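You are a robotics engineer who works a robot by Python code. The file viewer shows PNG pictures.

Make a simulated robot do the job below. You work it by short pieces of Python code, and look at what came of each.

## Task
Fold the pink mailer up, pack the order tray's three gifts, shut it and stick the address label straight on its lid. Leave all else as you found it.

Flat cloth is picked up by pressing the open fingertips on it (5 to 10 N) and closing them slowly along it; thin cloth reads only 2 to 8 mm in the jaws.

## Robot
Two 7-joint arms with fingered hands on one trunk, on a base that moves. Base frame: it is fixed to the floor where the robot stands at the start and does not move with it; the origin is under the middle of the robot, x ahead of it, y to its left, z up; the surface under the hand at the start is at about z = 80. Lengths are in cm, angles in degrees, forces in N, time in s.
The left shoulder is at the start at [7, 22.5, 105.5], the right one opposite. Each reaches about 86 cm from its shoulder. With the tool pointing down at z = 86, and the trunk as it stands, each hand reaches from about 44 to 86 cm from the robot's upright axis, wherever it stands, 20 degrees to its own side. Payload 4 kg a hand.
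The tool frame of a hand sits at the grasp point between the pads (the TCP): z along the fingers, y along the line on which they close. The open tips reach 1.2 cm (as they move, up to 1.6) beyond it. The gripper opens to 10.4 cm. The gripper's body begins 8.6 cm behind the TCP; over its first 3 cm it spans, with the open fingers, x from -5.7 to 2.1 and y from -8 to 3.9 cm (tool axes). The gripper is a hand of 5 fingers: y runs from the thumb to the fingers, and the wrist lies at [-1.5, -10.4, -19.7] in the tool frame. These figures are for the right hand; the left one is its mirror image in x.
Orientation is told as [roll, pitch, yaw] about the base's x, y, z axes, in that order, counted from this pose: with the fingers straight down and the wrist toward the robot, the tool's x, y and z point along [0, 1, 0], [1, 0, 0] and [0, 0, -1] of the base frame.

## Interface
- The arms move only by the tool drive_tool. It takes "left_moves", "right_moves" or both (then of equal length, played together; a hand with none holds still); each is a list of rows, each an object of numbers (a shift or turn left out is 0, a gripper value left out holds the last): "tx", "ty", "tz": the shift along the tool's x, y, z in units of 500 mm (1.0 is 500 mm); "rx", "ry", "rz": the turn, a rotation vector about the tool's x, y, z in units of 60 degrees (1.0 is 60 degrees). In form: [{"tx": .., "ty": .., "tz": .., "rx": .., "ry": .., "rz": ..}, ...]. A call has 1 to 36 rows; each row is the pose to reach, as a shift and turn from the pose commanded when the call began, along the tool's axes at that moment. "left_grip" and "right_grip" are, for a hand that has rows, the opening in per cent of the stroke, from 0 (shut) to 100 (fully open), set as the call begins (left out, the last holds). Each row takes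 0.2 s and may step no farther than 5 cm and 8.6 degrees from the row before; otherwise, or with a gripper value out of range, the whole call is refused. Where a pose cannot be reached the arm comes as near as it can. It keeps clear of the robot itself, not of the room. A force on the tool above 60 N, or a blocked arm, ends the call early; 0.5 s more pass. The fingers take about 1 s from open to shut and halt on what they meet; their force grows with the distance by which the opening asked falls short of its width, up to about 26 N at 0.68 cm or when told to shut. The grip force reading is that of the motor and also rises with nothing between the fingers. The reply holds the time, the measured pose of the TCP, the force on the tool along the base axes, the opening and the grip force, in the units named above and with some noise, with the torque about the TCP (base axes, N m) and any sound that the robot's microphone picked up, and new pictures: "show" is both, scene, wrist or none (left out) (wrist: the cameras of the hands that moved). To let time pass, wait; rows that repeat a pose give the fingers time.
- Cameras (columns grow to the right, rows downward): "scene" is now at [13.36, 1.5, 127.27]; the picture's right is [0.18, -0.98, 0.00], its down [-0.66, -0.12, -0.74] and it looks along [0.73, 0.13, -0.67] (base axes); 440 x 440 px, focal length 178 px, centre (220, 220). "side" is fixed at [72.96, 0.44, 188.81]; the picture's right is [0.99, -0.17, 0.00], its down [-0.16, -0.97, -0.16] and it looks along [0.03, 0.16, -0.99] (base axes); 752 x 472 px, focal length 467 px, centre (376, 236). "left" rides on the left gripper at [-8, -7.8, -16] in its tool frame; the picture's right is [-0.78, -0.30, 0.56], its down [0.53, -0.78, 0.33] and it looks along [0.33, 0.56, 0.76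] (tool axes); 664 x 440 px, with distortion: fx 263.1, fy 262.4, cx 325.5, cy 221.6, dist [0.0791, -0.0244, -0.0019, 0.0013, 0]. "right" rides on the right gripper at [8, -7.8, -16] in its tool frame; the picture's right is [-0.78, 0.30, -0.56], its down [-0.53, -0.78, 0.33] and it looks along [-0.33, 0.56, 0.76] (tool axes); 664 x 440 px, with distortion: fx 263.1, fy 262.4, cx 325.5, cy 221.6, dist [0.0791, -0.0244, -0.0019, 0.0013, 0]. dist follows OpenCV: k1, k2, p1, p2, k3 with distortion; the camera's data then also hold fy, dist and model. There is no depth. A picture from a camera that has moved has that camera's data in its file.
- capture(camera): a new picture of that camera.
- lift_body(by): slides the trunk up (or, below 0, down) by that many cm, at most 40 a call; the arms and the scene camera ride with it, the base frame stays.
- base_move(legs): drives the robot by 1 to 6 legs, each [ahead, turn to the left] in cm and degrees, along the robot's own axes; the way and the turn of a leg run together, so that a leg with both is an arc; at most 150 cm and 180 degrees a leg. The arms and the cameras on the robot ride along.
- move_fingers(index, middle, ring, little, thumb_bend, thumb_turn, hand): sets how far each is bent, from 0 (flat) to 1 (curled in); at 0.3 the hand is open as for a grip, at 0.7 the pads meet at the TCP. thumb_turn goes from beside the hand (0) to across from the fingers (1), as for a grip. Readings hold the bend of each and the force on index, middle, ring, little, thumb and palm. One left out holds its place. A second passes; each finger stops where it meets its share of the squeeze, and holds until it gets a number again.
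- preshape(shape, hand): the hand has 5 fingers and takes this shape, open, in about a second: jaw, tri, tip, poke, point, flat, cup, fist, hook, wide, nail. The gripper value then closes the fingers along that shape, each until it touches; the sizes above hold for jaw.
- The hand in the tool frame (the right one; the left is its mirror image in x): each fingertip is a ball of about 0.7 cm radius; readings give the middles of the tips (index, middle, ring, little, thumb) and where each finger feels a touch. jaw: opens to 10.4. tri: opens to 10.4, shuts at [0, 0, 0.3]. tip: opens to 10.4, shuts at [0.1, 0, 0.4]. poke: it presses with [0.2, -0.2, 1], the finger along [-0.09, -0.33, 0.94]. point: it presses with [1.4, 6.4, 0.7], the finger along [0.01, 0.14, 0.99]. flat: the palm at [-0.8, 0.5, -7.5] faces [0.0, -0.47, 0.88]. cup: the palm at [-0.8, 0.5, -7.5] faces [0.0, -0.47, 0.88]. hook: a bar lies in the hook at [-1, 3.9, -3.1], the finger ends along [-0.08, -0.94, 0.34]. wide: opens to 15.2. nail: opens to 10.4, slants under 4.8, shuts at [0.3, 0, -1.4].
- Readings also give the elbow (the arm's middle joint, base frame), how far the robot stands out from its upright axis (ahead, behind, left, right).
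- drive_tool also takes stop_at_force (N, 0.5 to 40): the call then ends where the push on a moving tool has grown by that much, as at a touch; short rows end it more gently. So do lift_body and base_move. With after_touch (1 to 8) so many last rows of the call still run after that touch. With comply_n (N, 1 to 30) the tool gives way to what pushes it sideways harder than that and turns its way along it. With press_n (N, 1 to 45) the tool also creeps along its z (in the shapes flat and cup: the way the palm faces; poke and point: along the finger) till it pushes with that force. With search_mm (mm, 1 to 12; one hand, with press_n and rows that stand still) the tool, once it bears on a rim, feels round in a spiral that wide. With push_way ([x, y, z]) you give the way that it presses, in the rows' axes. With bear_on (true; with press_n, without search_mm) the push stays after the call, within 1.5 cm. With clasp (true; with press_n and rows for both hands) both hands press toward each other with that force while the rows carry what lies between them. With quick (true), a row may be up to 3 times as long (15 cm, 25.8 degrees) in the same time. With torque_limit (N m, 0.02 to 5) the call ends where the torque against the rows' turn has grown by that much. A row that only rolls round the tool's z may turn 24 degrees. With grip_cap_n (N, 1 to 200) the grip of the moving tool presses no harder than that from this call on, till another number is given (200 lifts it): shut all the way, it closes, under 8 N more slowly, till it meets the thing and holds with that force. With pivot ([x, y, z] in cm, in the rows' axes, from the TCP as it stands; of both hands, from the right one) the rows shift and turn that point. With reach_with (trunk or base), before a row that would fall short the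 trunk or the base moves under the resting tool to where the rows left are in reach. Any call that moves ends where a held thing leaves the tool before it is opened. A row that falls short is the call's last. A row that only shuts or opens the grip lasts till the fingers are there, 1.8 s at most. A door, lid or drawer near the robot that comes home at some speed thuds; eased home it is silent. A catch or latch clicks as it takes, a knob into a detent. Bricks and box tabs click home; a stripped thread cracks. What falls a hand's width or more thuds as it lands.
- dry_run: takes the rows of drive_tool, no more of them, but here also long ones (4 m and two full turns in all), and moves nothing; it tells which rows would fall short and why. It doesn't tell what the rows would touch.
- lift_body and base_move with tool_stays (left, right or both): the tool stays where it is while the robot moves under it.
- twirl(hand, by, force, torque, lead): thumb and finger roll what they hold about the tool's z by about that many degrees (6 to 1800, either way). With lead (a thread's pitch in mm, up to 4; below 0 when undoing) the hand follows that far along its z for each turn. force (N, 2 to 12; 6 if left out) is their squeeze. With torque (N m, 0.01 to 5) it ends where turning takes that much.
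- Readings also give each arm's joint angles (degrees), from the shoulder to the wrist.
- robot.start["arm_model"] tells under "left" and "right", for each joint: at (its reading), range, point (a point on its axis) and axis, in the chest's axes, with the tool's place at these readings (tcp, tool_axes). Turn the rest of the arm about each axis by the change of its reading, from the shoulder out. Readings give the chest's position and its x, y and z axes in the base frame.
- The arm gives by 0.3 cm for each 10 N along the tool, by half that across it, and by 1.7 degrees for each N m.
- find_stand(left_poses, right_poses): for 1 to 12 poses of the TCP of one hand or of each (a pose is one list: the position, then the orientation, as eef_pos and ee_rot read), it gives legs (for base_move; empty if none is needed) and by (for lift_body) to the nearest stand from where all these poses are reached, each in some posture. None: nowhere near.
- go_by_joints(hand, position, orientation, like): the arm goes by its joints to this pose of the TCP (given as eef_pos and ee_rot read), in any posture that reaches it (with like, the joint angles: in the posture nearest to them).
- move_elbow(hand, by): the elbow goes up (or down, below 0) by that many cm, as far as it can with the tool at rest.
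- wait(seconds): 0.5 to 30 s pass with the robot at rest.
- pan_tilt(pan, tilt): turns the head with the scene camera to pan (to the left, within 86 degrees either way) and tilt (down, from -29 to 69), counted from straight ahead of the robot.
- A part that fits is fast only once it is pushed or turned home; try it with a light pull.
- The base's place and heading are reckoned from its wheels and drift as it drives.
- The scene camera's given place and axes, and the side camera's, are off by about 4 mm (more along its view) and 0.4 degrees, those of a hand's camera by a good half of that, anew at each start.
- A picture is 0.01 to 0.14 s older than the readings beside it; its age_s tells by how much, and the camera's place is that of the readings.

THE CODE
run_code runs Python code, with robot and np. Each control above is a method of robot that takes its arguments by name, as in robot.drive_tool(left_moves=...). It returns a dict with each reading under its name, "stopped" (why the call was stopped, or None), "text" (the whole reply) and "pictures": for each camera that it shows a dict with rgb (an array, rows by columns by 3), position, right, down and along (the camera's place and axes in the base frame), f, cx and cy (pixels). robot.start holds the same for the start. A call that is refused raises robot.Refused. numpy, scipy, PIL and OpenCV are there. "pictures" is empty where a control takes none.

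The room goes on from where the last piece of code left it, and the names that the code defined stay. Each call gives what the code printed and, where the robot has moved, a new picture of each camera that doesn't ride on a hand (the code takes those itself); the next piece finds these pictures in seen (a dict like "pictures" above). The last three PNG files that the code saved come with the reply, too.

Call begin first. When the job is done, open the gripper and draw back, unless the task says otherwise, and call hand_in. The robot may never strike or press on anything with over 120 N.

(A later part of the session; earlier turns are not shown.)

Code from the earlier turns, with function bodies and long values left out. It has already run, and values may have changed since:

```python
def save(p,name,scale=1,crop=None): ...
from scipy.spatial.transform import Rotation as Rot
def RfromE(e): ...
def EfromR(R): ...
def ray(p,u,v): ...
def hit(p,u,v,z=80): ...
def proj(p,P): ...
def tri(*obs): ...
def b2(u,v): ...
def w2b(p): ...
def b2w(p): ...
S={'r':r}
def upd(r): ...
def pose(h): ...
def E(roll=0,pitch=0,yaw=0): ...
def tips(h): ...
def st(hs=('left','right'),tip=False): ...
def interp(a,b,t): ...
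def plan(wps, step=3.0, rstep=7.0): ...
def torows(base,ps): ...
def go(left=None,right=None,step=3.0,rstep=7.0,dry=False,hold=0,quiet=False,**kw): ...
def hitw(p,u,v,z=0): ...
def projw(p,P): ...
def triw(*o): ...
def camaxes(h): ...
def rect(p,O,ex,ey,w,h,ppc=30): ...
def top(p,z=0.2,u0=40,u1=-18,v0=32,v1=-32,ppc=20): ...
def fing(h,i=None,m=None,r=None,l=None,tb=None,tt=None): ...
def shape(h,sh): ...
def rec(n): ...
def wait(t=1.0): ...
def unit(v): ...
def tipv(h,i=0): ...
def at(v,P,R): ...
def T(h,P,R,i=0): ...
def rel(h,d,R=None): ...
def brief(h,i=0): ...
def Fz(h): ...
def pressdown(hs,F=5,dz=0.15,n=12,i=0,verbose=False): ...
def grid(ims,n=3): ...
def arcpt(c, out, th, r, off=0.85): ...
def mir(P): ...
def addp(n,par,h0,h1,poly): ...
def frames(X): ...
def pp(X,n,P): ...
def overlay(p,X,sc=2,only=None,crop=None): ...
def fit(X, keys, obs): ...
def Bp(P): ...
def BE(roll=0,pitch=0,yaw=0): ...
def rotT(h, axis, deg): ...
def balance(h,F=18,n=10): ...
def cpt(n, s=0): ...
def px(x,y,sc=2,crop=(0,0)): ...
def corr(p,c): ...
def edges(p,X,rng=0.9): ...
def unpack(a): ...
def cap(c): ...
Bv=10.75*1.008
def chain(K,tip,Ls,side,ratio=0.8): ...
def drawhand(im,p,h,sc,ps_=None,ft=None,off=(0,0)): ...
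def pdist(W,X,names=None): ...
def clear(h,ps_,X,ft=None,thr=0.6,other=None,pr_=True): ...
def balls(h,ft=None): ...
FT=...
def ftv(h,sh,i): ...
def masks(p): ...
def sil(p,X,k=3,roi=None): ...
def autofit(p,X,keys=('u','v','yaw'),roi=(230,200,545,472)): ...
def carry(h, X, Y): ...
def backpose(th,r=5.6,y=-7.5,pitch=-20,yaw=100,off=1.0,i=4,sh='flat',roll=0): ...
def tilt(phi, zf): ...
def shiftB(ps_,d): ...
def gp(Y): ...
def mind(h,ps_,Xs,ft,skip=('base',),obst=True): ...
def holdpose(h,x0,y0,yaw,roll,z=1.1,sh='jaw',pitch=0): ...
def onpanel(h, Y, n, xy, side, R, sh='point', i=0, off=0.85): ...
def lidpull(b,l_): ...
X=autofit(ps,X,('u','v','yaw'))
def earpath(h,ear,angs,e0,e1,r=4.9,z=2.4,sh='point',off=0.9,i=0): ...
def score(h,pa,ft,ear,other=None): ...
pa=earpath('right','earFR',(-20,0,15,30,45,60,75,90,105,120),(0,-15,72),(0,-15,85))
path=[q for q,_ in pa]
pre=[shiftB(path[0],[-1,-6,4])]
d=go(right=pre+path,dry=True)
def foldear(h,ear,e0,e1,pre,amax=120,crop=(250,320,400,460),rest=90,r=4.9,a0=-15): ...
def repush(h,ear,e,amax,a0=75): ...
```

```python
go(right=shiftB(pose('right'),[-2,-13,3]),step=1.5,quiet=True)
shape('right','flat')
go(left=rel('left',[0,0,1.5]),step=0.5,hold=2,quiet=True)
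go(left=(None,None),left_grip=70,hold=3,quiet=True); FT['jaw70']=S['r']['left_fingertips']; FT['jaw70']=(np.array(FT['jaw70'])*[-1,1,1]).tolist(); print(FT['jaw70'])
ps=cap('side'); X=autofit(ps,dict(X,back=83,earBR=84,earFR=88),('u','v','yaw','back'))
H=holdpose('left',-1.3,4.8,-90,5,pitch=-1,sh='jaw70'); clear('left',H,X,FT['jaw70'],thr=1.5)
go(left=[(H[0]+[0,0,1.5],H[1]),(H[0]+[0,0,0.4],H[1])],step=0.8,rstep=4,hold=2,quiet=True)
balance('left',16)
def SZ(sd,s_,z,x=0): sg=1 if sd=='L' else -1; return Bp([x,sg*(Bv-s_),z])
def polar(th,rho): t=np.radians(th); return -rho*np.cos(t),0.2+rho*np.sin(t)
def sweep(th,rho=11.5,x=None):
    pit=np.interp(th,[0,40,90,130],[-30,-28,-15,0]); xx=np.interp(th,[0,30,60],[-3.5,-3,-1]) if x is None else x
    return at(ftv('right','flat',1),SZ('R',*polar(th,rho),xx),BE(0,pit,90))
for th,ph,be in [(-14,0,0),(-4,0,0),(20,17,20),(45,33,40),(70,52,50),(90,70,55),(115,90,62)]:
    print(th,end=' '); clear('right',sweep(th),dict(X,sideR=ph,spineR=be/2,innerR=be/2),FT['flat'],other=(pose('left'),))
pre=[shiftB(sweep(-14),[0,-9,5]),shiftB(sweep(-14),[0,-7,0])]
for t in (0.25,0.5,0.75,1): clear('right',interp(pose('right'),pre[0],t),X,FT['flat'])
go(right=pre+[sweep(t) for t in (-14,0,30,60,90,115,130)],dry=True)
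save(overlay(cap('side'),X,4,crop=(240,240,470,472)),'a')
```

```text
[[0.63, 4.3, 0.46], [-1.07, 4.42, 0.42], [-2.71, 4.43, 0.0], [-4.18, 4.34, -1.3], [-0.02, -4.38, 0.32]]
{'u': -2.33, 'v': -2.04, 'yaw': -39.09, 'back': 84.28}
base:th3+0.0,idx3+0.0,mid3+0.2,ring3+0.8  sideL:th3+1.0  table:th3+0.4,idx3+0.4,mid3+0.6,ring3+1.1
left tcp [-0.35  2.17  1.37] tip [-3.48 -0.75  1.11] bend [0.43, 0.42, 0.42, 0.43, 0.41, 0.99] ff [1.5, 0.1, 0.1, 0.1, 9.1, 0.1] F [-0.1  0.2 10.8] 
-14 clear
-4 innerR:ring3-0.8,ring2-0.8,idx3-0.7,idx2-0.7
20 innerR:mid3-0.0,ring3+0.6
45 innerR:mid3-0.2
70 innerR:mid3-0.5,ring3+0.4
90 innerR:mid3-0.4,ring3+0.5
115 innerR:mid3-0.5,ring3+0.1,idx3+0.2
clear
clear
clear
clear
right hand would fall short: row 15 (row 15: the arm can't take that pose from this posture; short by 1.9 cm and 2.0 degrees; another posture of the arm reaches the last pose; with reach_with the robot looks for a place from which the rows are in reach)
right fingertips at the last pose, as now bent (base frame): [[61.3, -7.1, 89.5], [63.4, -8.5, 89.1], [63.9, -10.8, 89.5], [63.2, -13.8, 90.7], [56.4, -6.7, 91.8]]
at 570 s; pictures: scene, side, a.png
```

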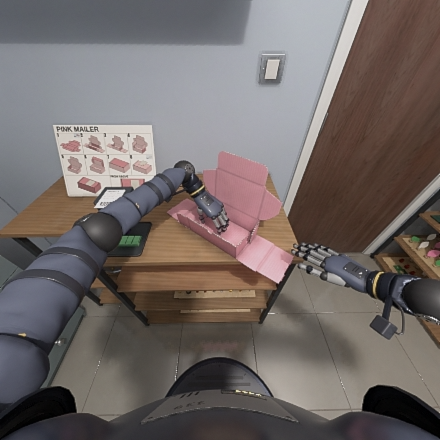

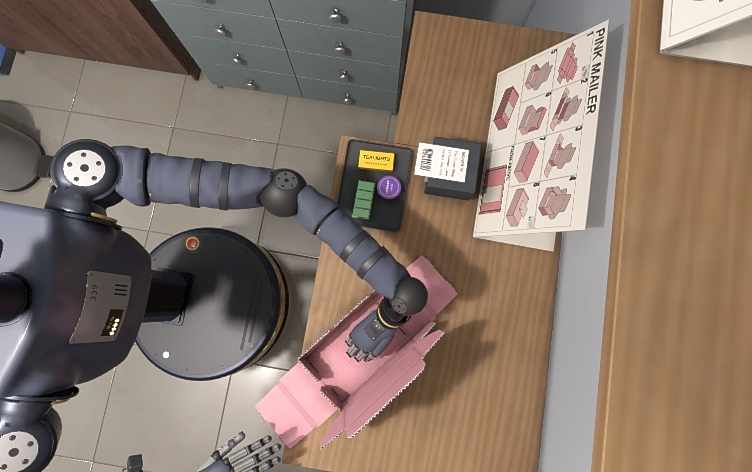

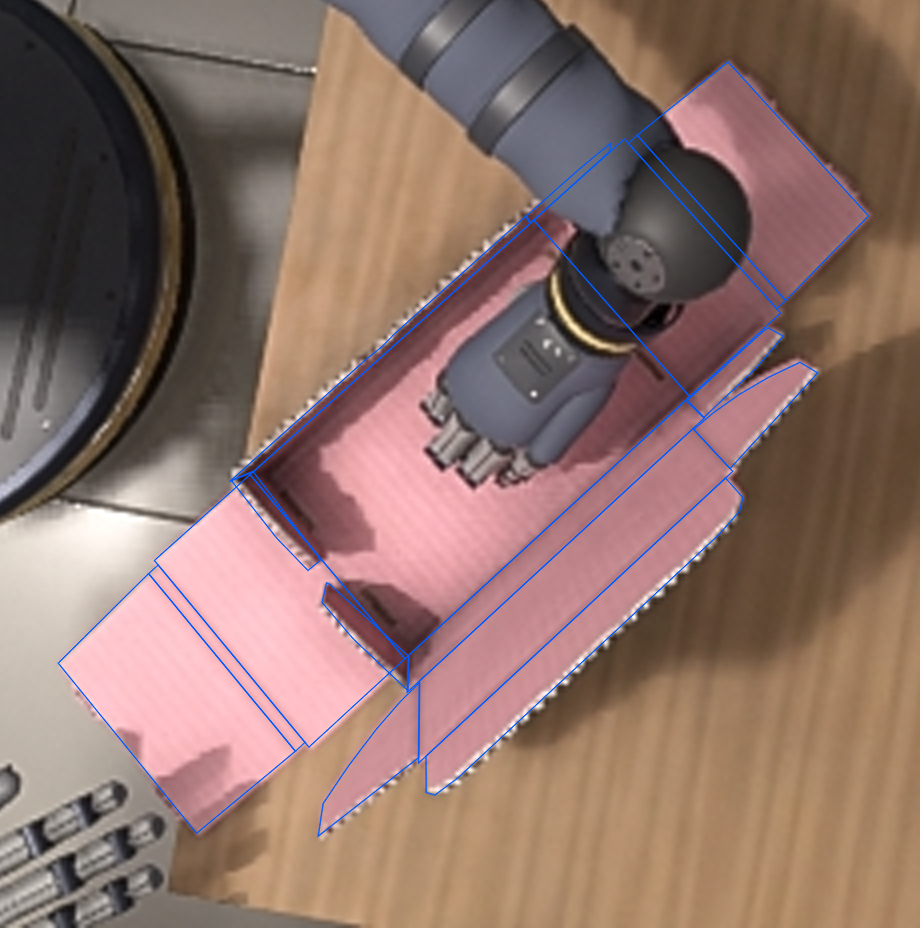

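```python
for k in range(3):
    go(left=(pose('left')[0]+[0,0,-0.15],rotT('left',[1,0,0],1.5)),hold=3,quiet=True); brief('left')
    if sum(S['r']['left_finger forces'][:4])>6: break
def sweep(th,rho=11.5,x=None,yaw=90,p0=-30):
    pit=np.interp(th,[0,40,90,130],[p0,p0+2,-15,0]); xx=np.interp(th,[0,30,60],[-3.5,-3,-1]) if x is None else x
    return at(ftv('right','flat',1),SZ('R',*polar(th,rho),xx),BE(0,pit,yaw))
for yaw,p0 in ((90,-25),(80,-30),(100,-30),(80,-22)):
    pre=[shiftB(sweep(-14,yaw=yaw,p0=p0),[0,-9,5]),shiftB(sweep(-14,yaw=yaw,p0=p0),[0,-7,0])]
    print(yaw,p0); go(right=pre+[sweep(t,yaw=yaw,p0=p0) for t in (-14,0,15,30,45,60,75,90,115,130)],dry=True)
```

```text
left tcp [-0.4   2.17  1.39] tip [-3.42 -0.73  0.95] bend [0.43, 0.42, 0.42, 0.43, 0.42, 0.99] ff [13.7, 0.1, 0.0, 0.0, 0.2, 0.0] F [ 1.6  2.1 14.5] 
90 -25
every row is in reach
right fingertips at the last pose, as now bent (base frame): [[61.3, -7.1, 89.4], [63.4, -8.5, 89.0], [63.9, -10.8, 89.4], [63.2, -13.8, 90.6], [56.4, -6.8, 91.8]]
80 -30
every row is in reach
right fingertips at the last pose, as now bent (base frame): [[61.6, -6.8, 89.4], [63.4, -8.5, 89.0], [63.4, -10.8, 89.4], [62.2, -13.7, 90.6], [56.8, -5.6, 91.8]]
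100 -30
every row is in reach
right fingertips at the last pose, as now bent (base frame): [[61.1, -7.5, 89.4], [63.4, -8.5, 89.0], [64.2, -10.7, 89.4], [64.1, -13.8, 90.6], [56.2, -8.0, 91.8]]
80 -22
every row is in reach
right fingertips at the last pose, as now bent (base frame): [[61.6, -6.8, 89.4], [63.4, -8.5, 89.0], [63.4, -10.8, 89.4], [62.2, -13.7, 90.6], [56.8, -5.6, 91.8]]
at 571 s; pictures: scene, side
```

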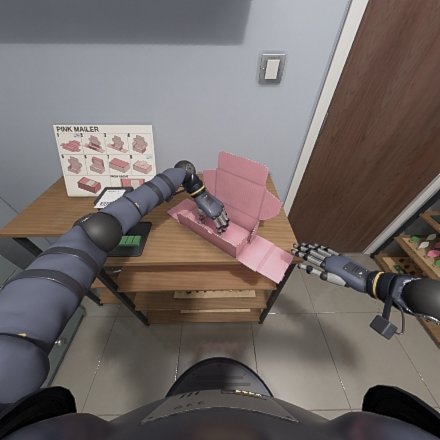

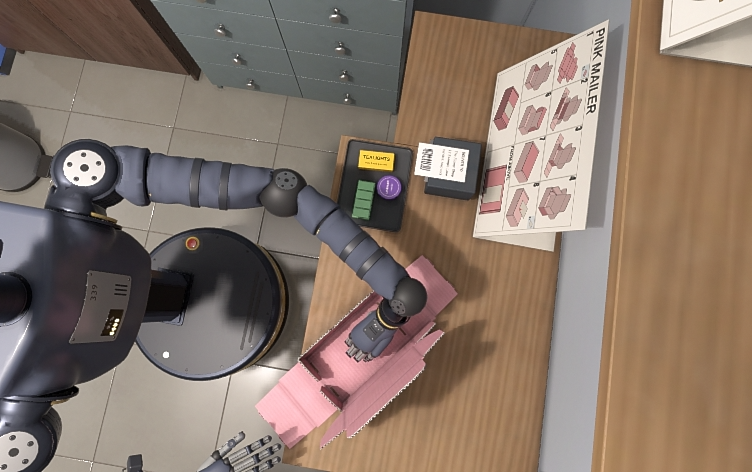

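```python
go(left=(pose('left')[0]+[0,0,-0.08],rotT('left',[1,0,0],-0.6)),hold=3,quiet=True); brief('left')
sw=lambda t,**k: sweep(t,yaw=90,p0=-25,**k)
pre=[shiftB(sw(-14),[0,-9,5]),shiftB(sw(-14),[0,-7,0]),sw(-14)]
go(right=pre,step=1.2,quiet=True); ims=[]
for ths,ph,be in [((0,10,20,30),20,25),((40,50,60),42,45),((70,80,90),70,50)]:
    go(right=[sw(t) for t in ths],step=0.6,hold=3,quiet=True); brief('right',1); brief('left')
    Y=dict(X,sideR=ph,spineR=be/2,innerR=be/2); ims.append(overlay(cap('right'),Y,1))
pl=cap('left'); ims.append(overlay(pl,Y,1))
save(grid(ims,2),'a',1.2); save(overlay(cap('side'),Y,5,crop=(250,320,400,460)),'b')
```

```text
left tcp [-0.25  2.31  1.48] tip [-3.48 -0.71  0.98] bend [0.41, 0.42, 0.42, 0.43, 0.43, 0.99] ff [14.1, 0.0, 0.0, 0.1, 1.5, 0.1] F [ 2.2  1.8 16.2] 
right tcp [-24.26 -22.56  -0.03] tip [-17.89 -16.32   6.15] bend [0.0, 0.0, 0.0, 0.0, 0.71, 0.0] ff [0.0, 0.9, 0.1, 0.1, 0.0, 0.0] F [-0.2 -0.6 -0.9] 
left tcp [-0.11  2.21  1.46] tip [-3.34 -0.84  1.05] bend [0.42, 0.42, 0.42, 0.43, 0.45, 0.99] ff [10.2, 0.0, 0.0, 0.0, 4.5, 0.0] F [ 0.5  0.4 14.2] 
right tcp [-20.3  -20.91   4.67] tip [-13.47 -14.31  10.98] bend [0.0, 0.0, 0.0, 0.0, 0.71, 0.0] ff [0.1, 0.9, 0.1, 0.1, 0.1, 0.0] F [-0.8 -1.8  0.2] 
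left tcp [-0.13  2.16  1.46] tip [-3.25 -0.85  1.15] bend [0.42, 0.42, 0.42, 0.43, 0.41, 0.99] ff [9.4, 0.1, 0.1, 0.0, 5.7, 0.0] F [-0.4  0.7 15.4] 
right tcp [-16.76 -16.51   7.18] tip [-9.79 -9.65 11.71] bend [0.0, 0.0, 0.0, 0.0, 0.71, 0.0] ff [0.1, 0.9, 0.1, 0.0, 0.0, 0.1] F [-0.1 -1.  -0.6] 
left tcp [-0.07  2.24  1.44] tip [-3.36 -0.84  1.08] bend [0.42, 0.42, 0.42, 0.43, 0.44, 0.99] ff [11.1, 0.1, 0.0, 0.0, 3.5, 0.0] F [ 1.7  0.9 14.3]
at 589 s; pictures: scene, side, a.png, b.png
```

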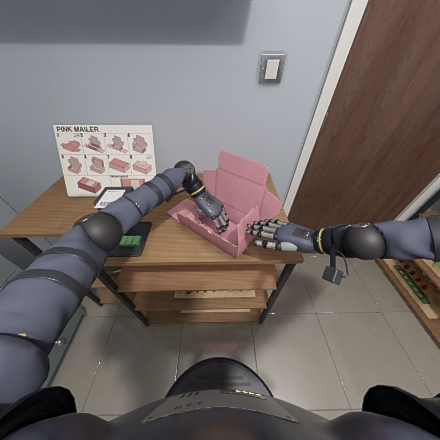

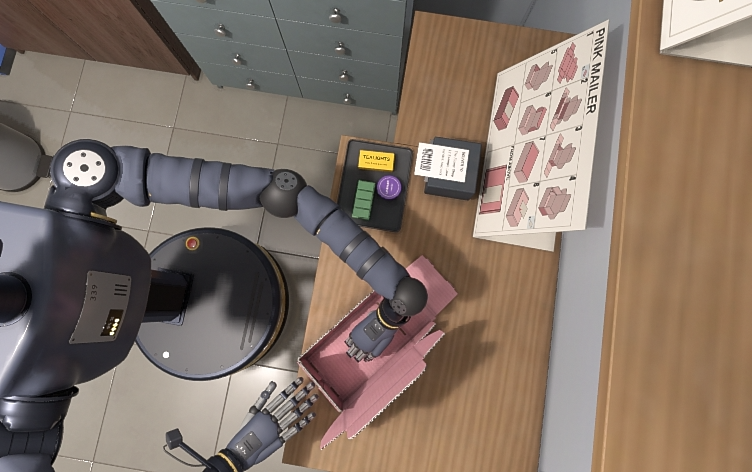

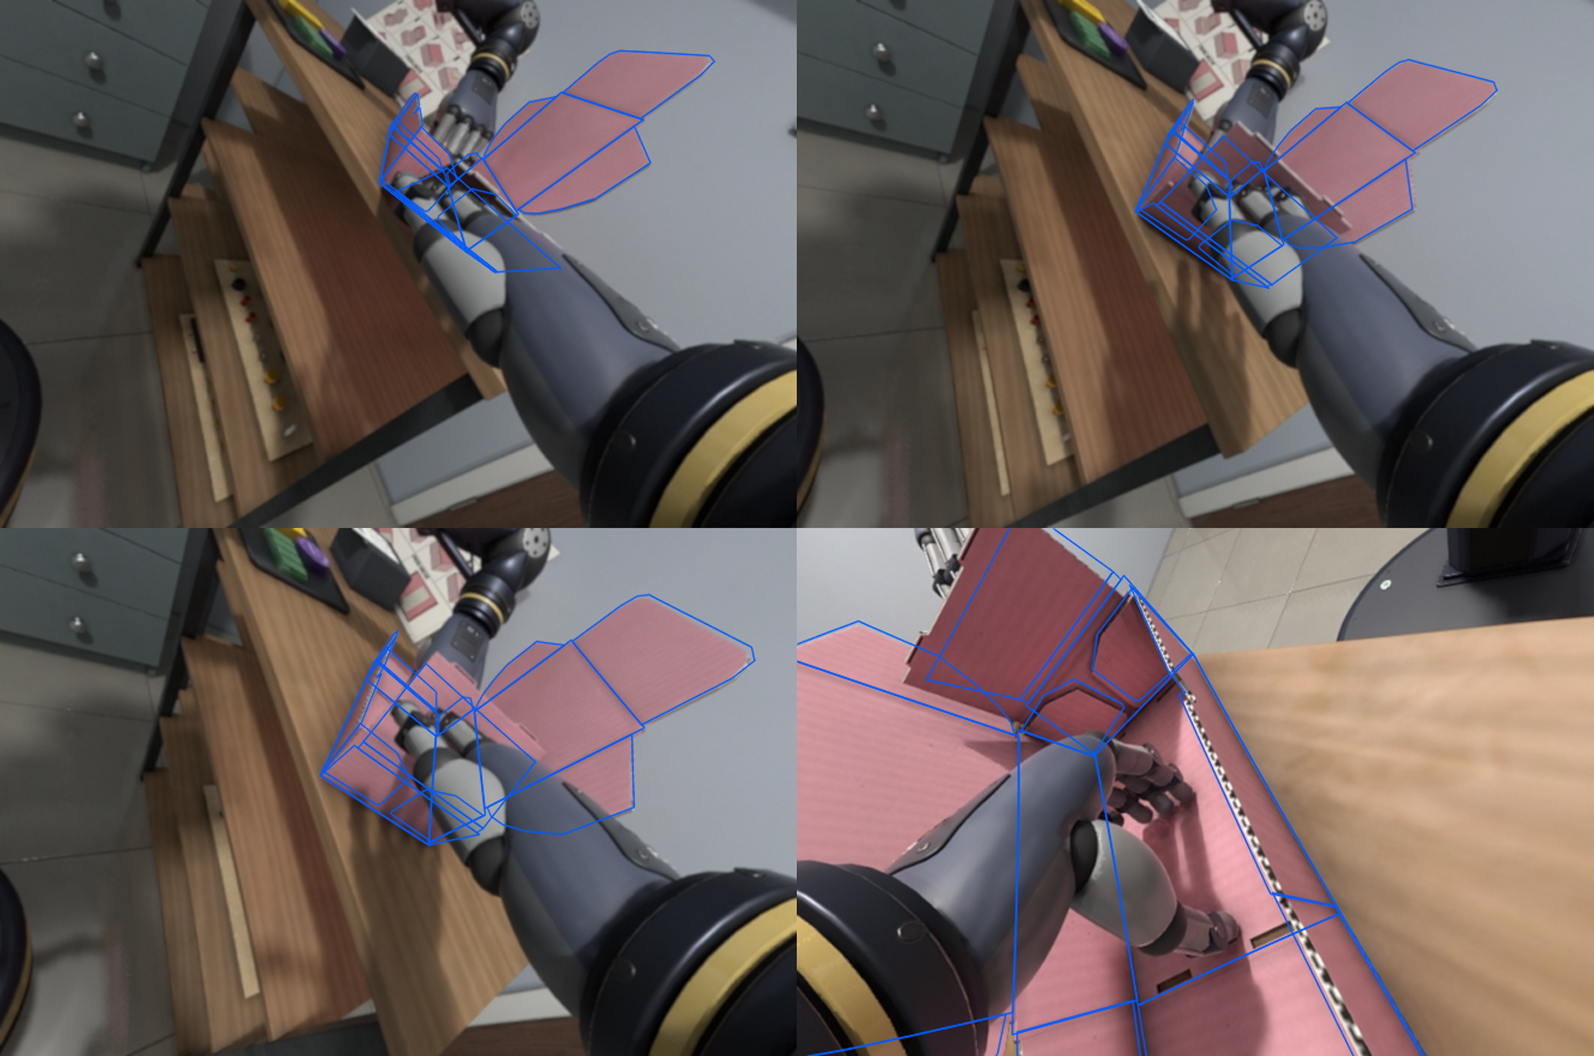

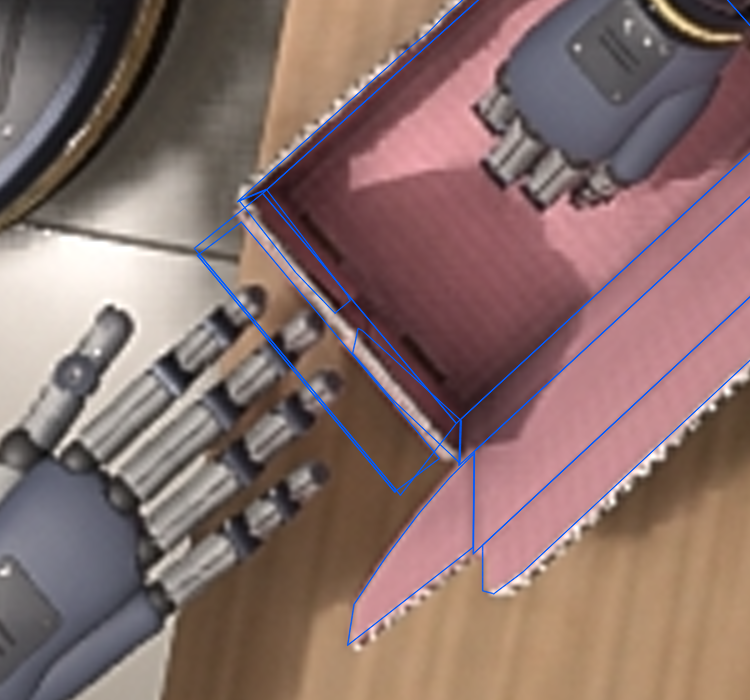

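```python
def flappt(be,r=5.2,off=0.9):
    b=np.radians(be); hs,hz=0.7*np.sin(b/2),0.2+7.1+0.7*np.cos(b/2)
    return hs+r*np.sin(b)-off*np.cos(b), hz+r*np.cos(b)+off*np.sin(b)
def flap(be,r=5.0,x=-0.5,pit=None):
    return at(ftv('right','flat',1),SZ('R',*flappt(be,r),x),BE(0,np.interp(be,[15,60,100],[-15,-5,5]) if pit is None else pit,90))
ims=[]
for bs in [(25,35,45),(55,65),(75,85)]:
    go(right=[flap(b) for b in bs],step=0.4,hold=3,quiet=True); brief('right',1); brief('left')
    Y=dict(X,sideR=90,spineR=bs[-1]/2,innerR=bs[-1]/2,earBR=90,earFR=90); pl=cap('left'); ims.append(overlay(pl,Y,2,crop=(0,0,400,260)))
    if S['r']['right_finger forces'][1]>7: break
ims.append(overlay(cap('right'),Y,2,crop=(200,0,600,260)))
save(grid(ims,2),'a'); save(overlay(cap('side'),Y,5,crop=(250,320,400,460)),'b')
```

```text
right tcp [-14.94 -15.     8.45] tip [-7.57 -7.64 11.98] bend [0.0, 0.0, 0.0, 0.0, 0.71, 0.0] ff [0.0, 1.8, 0.0, 0.1, 0.1, 0.1] F [-1.5 -1.7 -0.3] 
left tcp [-0.14  2.22  1.47] tip [-3.25 -0.76  1.12] bend [0.42, 0.42, 0.42, 0.43, 0.42, 0.99] ff [11.1, 0.1, 0.1, 0.0, 4.1, 0.1] F [ 1.6  0.8 14.9] 
right tcp [-14.26 -13.95   8.15] tip [-6.82 -6.54 10.78] bend [0.0, 0.0, 0.0, 0.0, 0.71, 0.0] ff [0.0, 1.7, 0.0, 0.0, 0.1, 0.0] F [-1.  -0.   1.7] 
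left tcp [-0.11  2.21  1.48] tip [-3.3  -0.88  1.  ] bend [0.42, 0.42, 0.42, 0.43, 0.42, 0.99] ff [10.6, 0.0, 0.1, 0.0, 4.6, 0.0] F [ 1.5  0.6 15.3] 
right tcp [-13.65 -13.59   7.6 ] tip [-5.91 -5.88  9.71] bend [0.0, 0.0, 0.0, 0.0, 0.71, 0.0] ff [0.0, 1.8, 0.1, 0.0, 0.1, 0.1] F [-0.3  0.5  1.6] 
left tcp [-0.15  2.19  1.46] tip [-3.29 -0.79  0.97] bend [0.42, 0.42, 0.42, 0.43, 0.44, 0.99] ff [10.5, 0.1, 0.0, 0.0, 4.4, 0.1] F [ 1.   0.5 14.8]
at 595 s; pictures: scene, side, a.png, b.png
```

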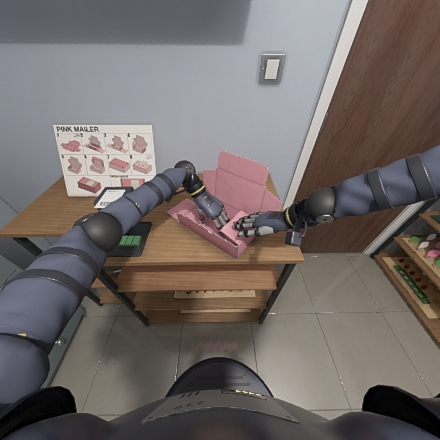

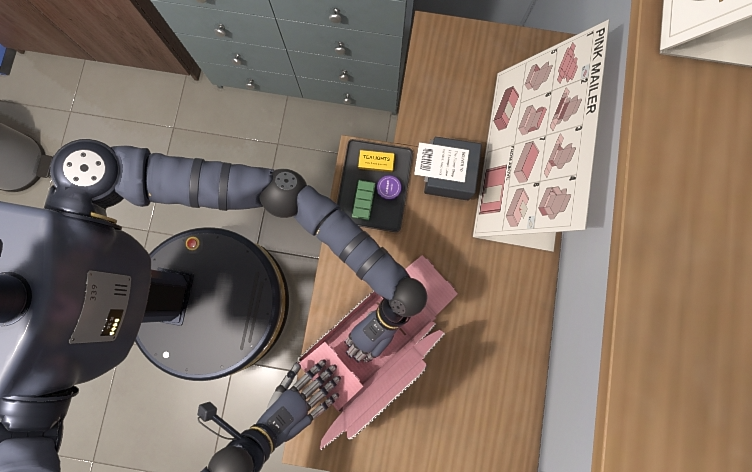

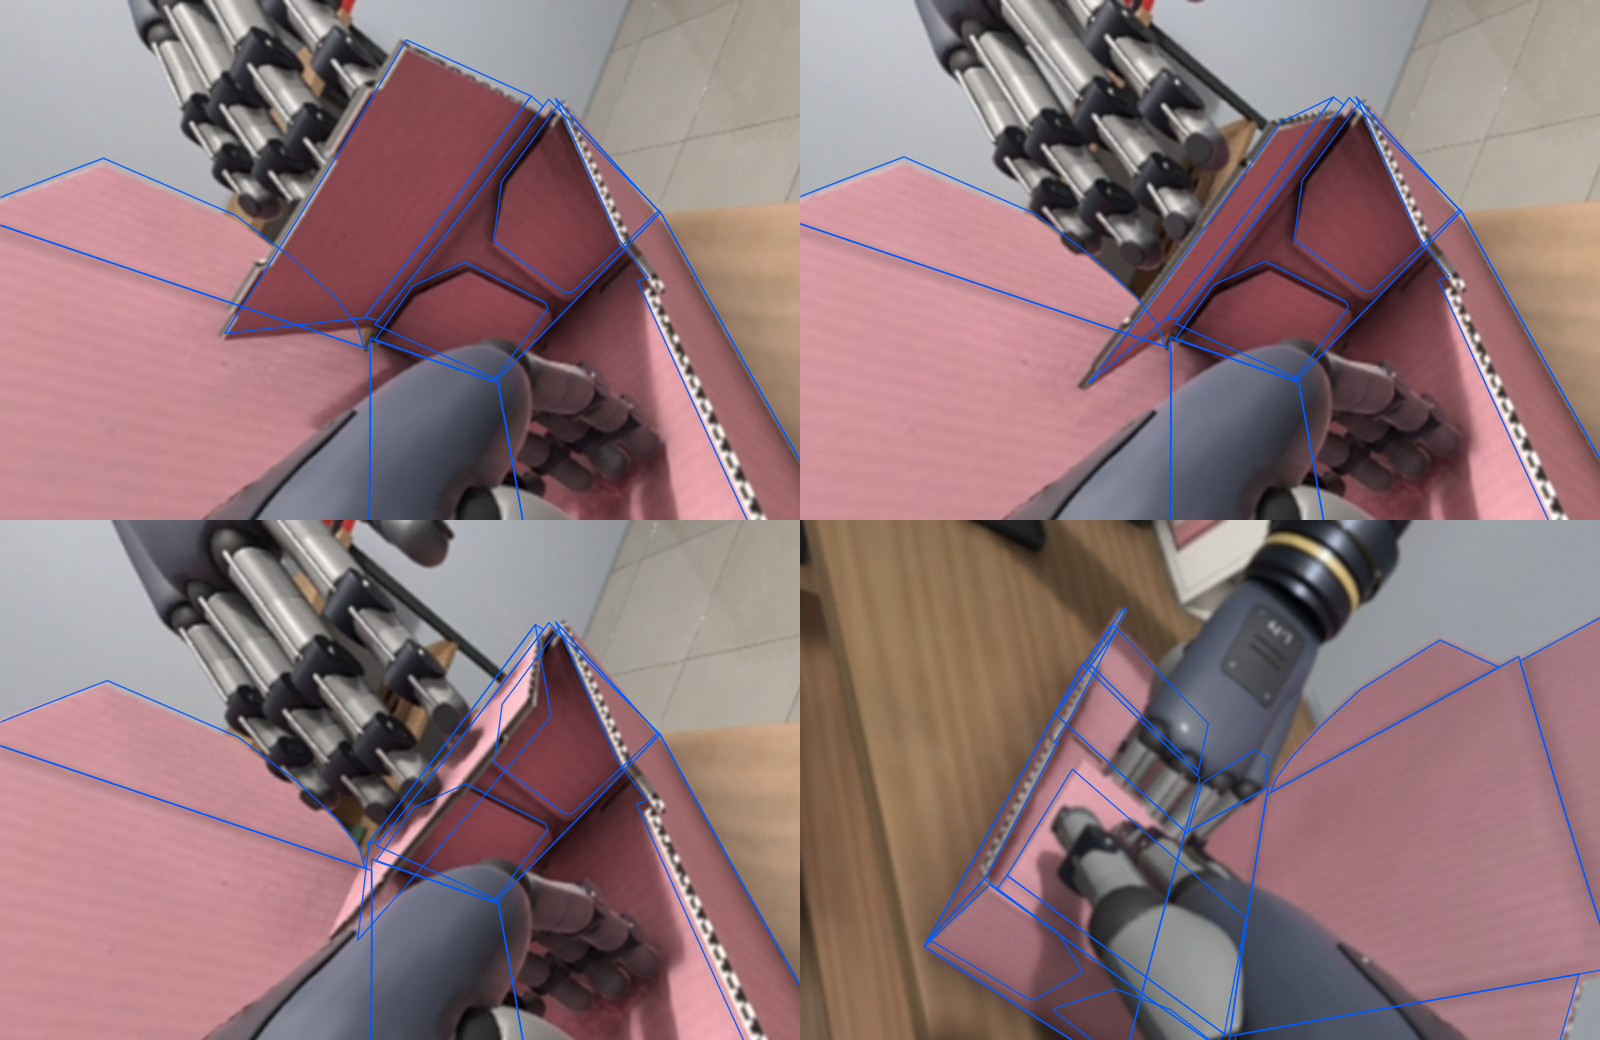

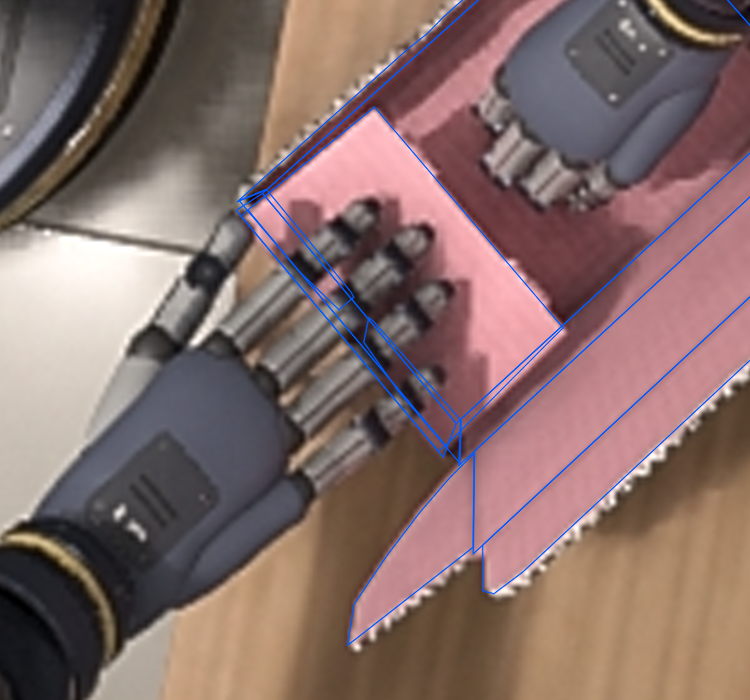

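```python
ims=[]
for bs in [(95,105),(115,)]:
    go(right=[flap(b,r=4.8,pit=np.interp(b,[85,115],[3,18])) for b in bs],step=0.4,rstep=3,hold=3,quiet=True); brief('right',1); brief('left')
    Y=dict(X,sideR=90,spineR=bs[-1]/2,innerR=bs[-1]/2,earBR=90,earFR=90); pl=cap('left'); ims.append(overlay(pl,Y,2,crop=(0,0,400,260)))
s1=overlay(cap('side'),Y,5,crop=(270,320,400,440))
go(right=[shiftB(pose('right'),[0,-1,3]),shiftB(pose('right'),[0,-3,7]),shiftB(pose('right'),[-1,-12,9])],step=0.6,hold=3,quiet=True)
Y=dict(X,sideR=70,spineR=40,innerR=40); pl=cap('left'); pr=cap('right'); ps=cap('side')
ims+= [overlay(pl,Y,2,crop=(0,0,400,260)),overlay(pr,Y,2,crop=(200,0,600,260))]
save(grid(ims,2),'a'); save(np.hstack([s1,overlay(ps,Y,5,crop=(270,320,400,440))]),'b')
```

```text
right tcp [-13.85 -13.53   7.62] tip [-6.17 -5.93  6.98] bend [0.0, 0.0, 0.0, 0.0, 0.71, 0.0] ff [0.0, 1.4, 0.0, 0.1, 0.0, 0.0] F [ 0.8 -0.7  1.3] 
left tcp [-0.27  2.26  1.46] tip [-3.4  -0.72  0.97] bend [0.42, 0.42, 0.42, 0.43, 0.42, 0.99] ff [10.5, 0.0, 0.1, 0.1, 4.9, 0.0] F [ 1.2  0.8 16.7] 
right tcp [-13.97 -13.65   7.99] tip [-6.66 -6.04  6.62] bend [0.0, 0.01, 0.0, 0.0, 0.71, 0.0] ff [0.1, 1.5, 0.0, 0.0, 0.1, 0.1] F [0.9 0.4 1.1] 
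left tcp [-0.24  2.33  1.42] tip [-3.45 -0.76  1.07] bend [0.42, 0.42, 0.42, 0.43, 0.43, 0.99] ff [11.3, 0.0, 0.0, 0.0, 3.4, 0.0] F [ 1.2  0.8 14.7]
at 606 s; pictures: scene, side, a.png, b.png
```

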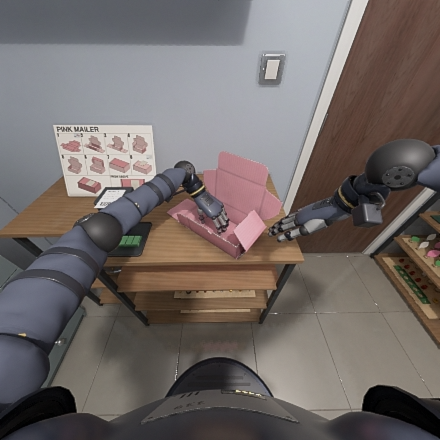

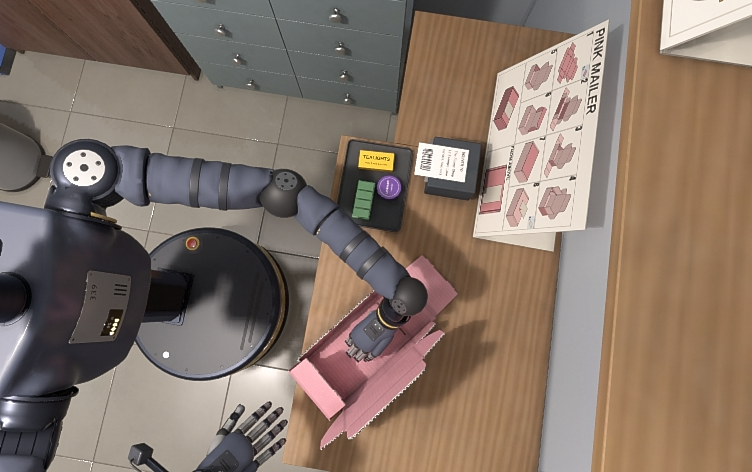

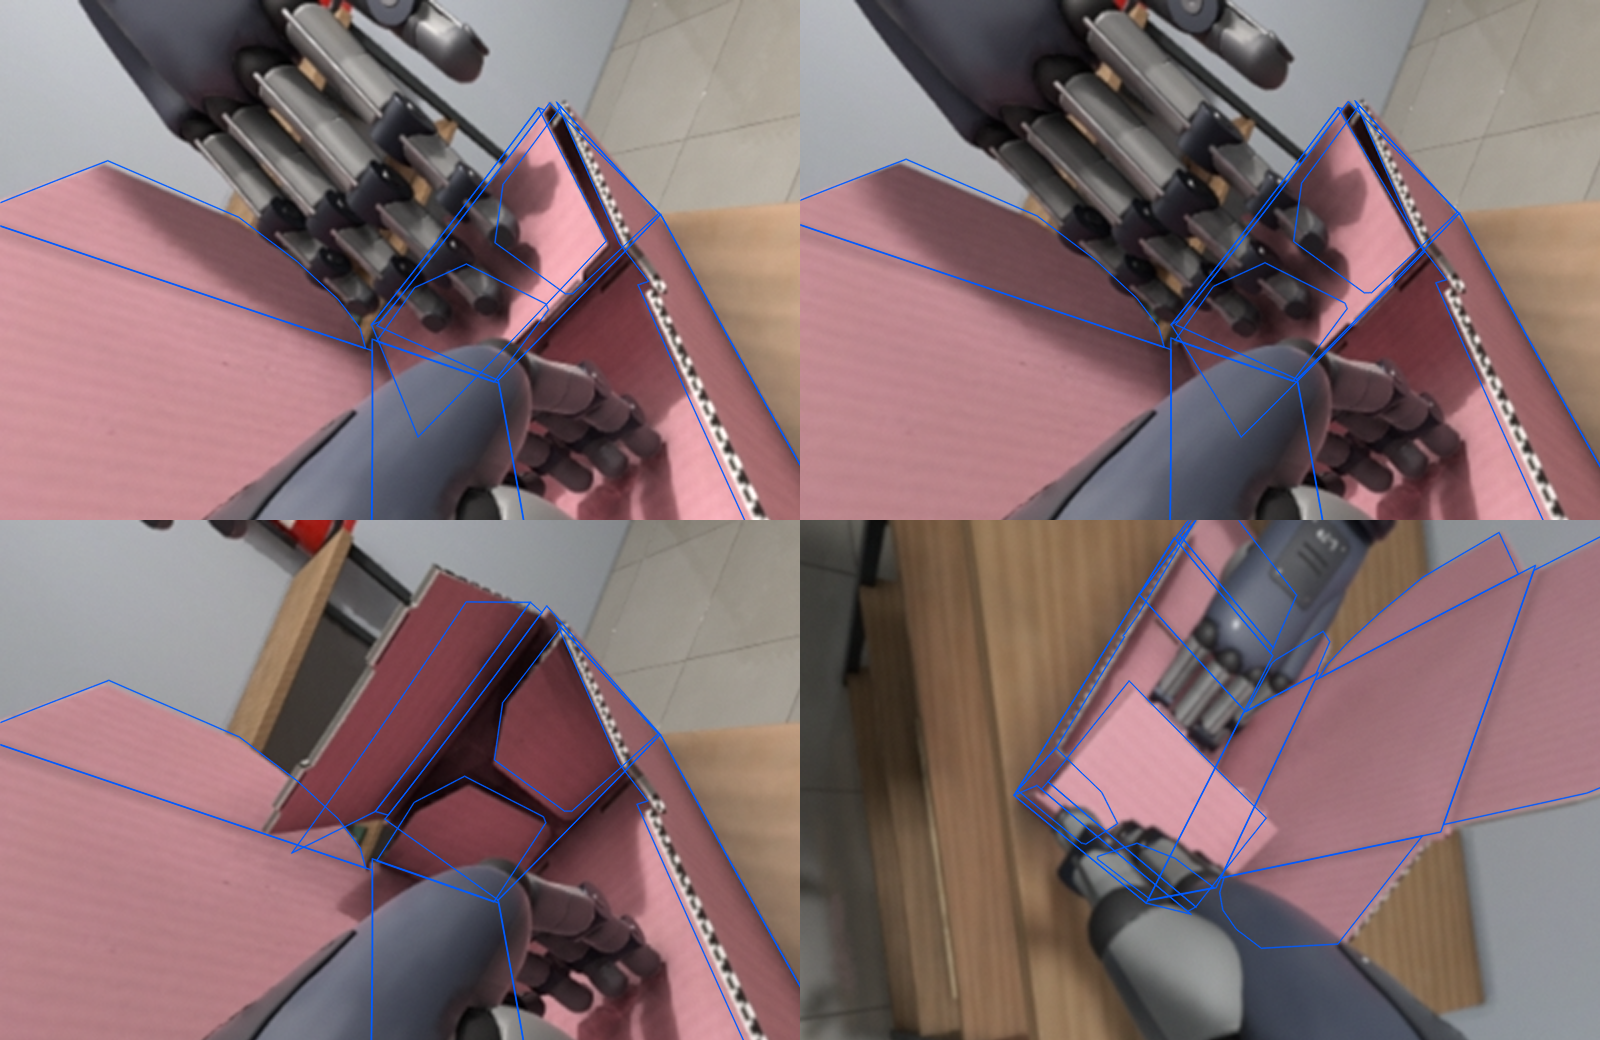

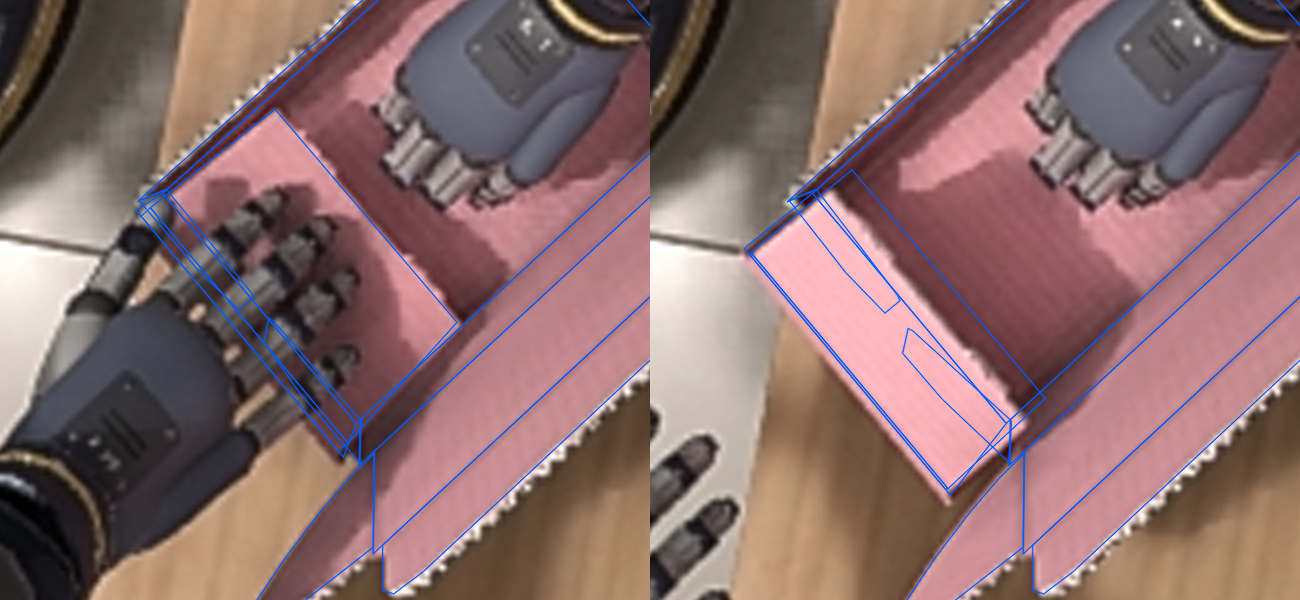

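```python
shape('right','jaw'); go(right=(None,None),right_grip=70,grip_cap_n=12,hold=6,quiet=True); print(S['r']['right_fingertips'])
def ftj(g): 
    if g>=70: t=(g-70)/30; return np.array(FT['jaw70'])*(1-t)+np.array(FT['jaw'])*t
    t=g/70; return np.array(FT['shut'])*(1-t)+np.array(FT['jaw70'])*t
def rollpose(sd,F,g,pit,x=-1.3):
    h='left' if sd=='L' else 'right'; R=BE(0,pit,-90 if sd=='L' else 90)
    v=np.array([0,ftj(g)[1][1],0.42]); return at(v,SZ(sd,F[0],F[1],x),R)
ROLL=[((-1.2,12.6),70,-20,66,69),((0.6,11.9),70,-20,72,69),((3.0,11.2),70,-20,82,72),((4.9,9.6),70,-20,88,82),(flappt(100,4.8),70,-20,88,100),(flappt(115,4.8),62,-14,88,115),(flappt(127,4.8),52,-8,88,127),(flappt(140,4.7),40,-2,89,140),(flappt(152,4.6),32,0,89,152),(flappt(164,4.5),22,0,90,164),(flappt(176,4.4),12,0,90,176)]
for F,g,pit,ph,be in ROLL:
    q=rollpose('R',F,g,pit); th=(q[0]+q[1]@ftj(g)[4]-Bp([0,0,0]))@Rot.from_euler('z',X['yaw'],degrees=True).as_matrix()
    print(be,np.round(F,1),'thumb s,z',round(th[1]+Bv,1),round(th[2],1),end=' | '); clear('right',q,dict(X,sideR=ph,spineR=be/2,innerR=be/2,earBR=90,earFR=90),ftj(g),other=(pose('left'),))
go(right=[shiftB(rollpose('R',*ROLL[0][:3]),[0,-4,2])]+[rollpose('R',*r_[:3]) for r_ in ROLL],dry=True);
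```

```text
[[0.61, 4.28, 0.4], [-1.09, 4.46, 0.46], [-2.82, 4.46, 0.05], [-4.29, 4.49, -1.3], [-0.04, -4.52, 0.33]]
69 [-1.2 12.6] thumb s,z -9.5 9.7 | clear
69 [ 0.6 11.9] thumb s,z -7.7 9.0 | clear
72 [ 3.  11.2] thumb s,z -5.3 8.3 | innerR:idx3+0.5,mid3+0.6
82 [4.9 9.6] thumb s,z -3.4 6.7 | innerR:idx3+0.0,mid3+0.1,ring3+0.5
100 [5.4 7.8] thumb s,z -2.9 4.9 | innerR:idx3-0.2,mid3-0.1,ring3+0.3
115 [5.3 6.5] thumb s,z -2.4 4.6 | innerR:idx3-0.1,mid3-0.0,ring3+0.3
127 [5.  5.4] thumb s,z -1.9 4.6 | innerR:idx3-0.1,mid3+0.0,ring3+0.4
140 [4.4 4.5] thumb s,z -1.3 4.4 | sideR:th3+0.3  innerR:idx3+0.0,mid3+0.1,ring3+0.4
152 [3.6 3.8] thumb s,z -1.2 3.9 | sideR:th3+0.3  innerR:idx3+0.0,mid3+0.1,ring3+0.3
164 [2.8 3.3] thumb s,z -1.0 3.4 | earFR:th3+0.4  sideR:th3+0.1  innerR:idx3+0.0,mid3+0.1,ring3+0.2
176 [1.9 3. ] thumb s,z -0.8 3.1 | earFR:th3+0.3  sideR:th3-0.0,th2+0.6  innerR:idx3+0.0,mid3+0.1,ring3+0.2,lit3+0.4
every row is in reach
right fingertips at the last pose, as now bent (base frame): [[60.9, -9.1, 83.1], [61.9, -10.5, 83.1], [62.8, -11.9, 83.5], [63.7, -13.1, 84.8], [53.8, -14.2, 83.2]]
at 609 s; pictures: scene, side
```

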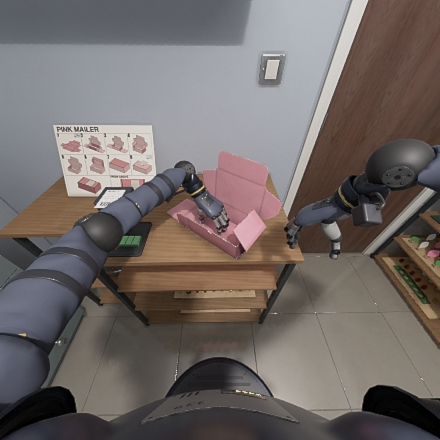

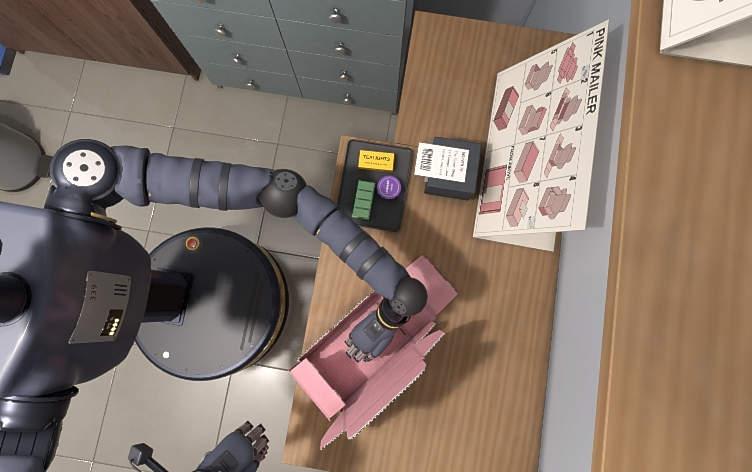

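```python
def extra(): return [l for l in S['r']['text'].split('\n') if not(l.startswith('left_') or l.startswith('right_') or 'joints allow' in l or l.split(':')[0] in('time_s','trunk travel left (down, up)','robot x, y, heading','stands out','chest position','chest axes','head pan, tilt'))]
def rollstep(sd,row):
    h='left' if sd=='L' else 'right'; F,g,pit=row[:3]
    go(**{h:rollpose(sd,F,g,pit)},step=0.4,rstep=3,hold=1,quiet=True); e1=extra()
    go(**{h:(None,None),h+'_grip':g},hold=3,quiet=True); print(row[-1],end=' '); brief(h,1); 
    if e1 or extra(): print(e1,extra())
go(right=[shiftB(rollpose('R',*ROLL[0][:3]),[0,-4,2]),rollpose('R',*ROLL[0][:3])],step=1.2,quiet=True)
go(right=[rollpose('R',*r_[:3]) for r_ in ROLL[1:5]],step=0.5,hold=2,quiet=True); brief('right',1)
ims=[]
for row in ROLL[5:9]:
    rollstep('R',row); be=row[-1]; Y=dict(X,sideR=90,spineR=be/2,innerR=be/2,earBR=90,earFR=90); ims.append(overlay(cap('left'),Y,2,crop=(0,0,400,260)))
    if max(S['r']['right_finger forces'])>6: break
save(grid(ims,2),'a'); save(overlay(cap('right'),Y,2),'b'); save(overlay(cap('side'),Y,5,crop=(270,320,400,440)),'c')
```

```text
right tcp [-9.81 -8.76  6.81] tip [-6.33 -6.22  8.  ] bend [0.42, 0.42, 0.42, 0.42, 0.42, 0.99] ff [0.0, 1.0, 0.0, 0.0, 0.1, 0.1] F [0.  0.2 0.8] 
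115 right tcp [-9.25 -8.48  5.95] tip [-5.97 -6.09  6.6 ] bend [0.46, 0.45, 0.45, 0.47, 0.46, 0.99] ff [0.2, 1.0, 0.0, 0.0, 0.0, 0.1] F [1.6 0.9 1.6] 
127 right tcp [-9.19 -8.49  5.36] tip [-6.27 -6.52  5.38] bend [0.5, 0.49, 0.49, 0.49, 0.49, 1.0] ff [0.5, 1.5, 0.1, 0.0, 0.0, 0.1] F [1.1 1.3 1.4] 
140 right tcp [-9.06 -8.46  4.84] tip [-6.48 -7.02  4.57] bend [0.55, 0.55, 0.58, 0.6, 0.56, 1.0] ff [1.1, 0.8, 0.2, 0.0, 0.3, 0.1] F [1.9 1.  1. ] 
152 right tcp [-9.22 -8.5   4.76] tip [-6.81 -7.4   4.43] bend [0.57, 0.57, 0.58, 0.61, 0.59, 1.0] ff [0.5, 1.2, 0.1, 0.1, 0.2, 0.0] F [ 1.4 -0.4  1.4] 
['stopped in row 2 (right hand): the held thing left the tool; the commanded pose is now the measured one'] []
at 629 s; pictures: scene, side, a.png, b.png, c.png
```

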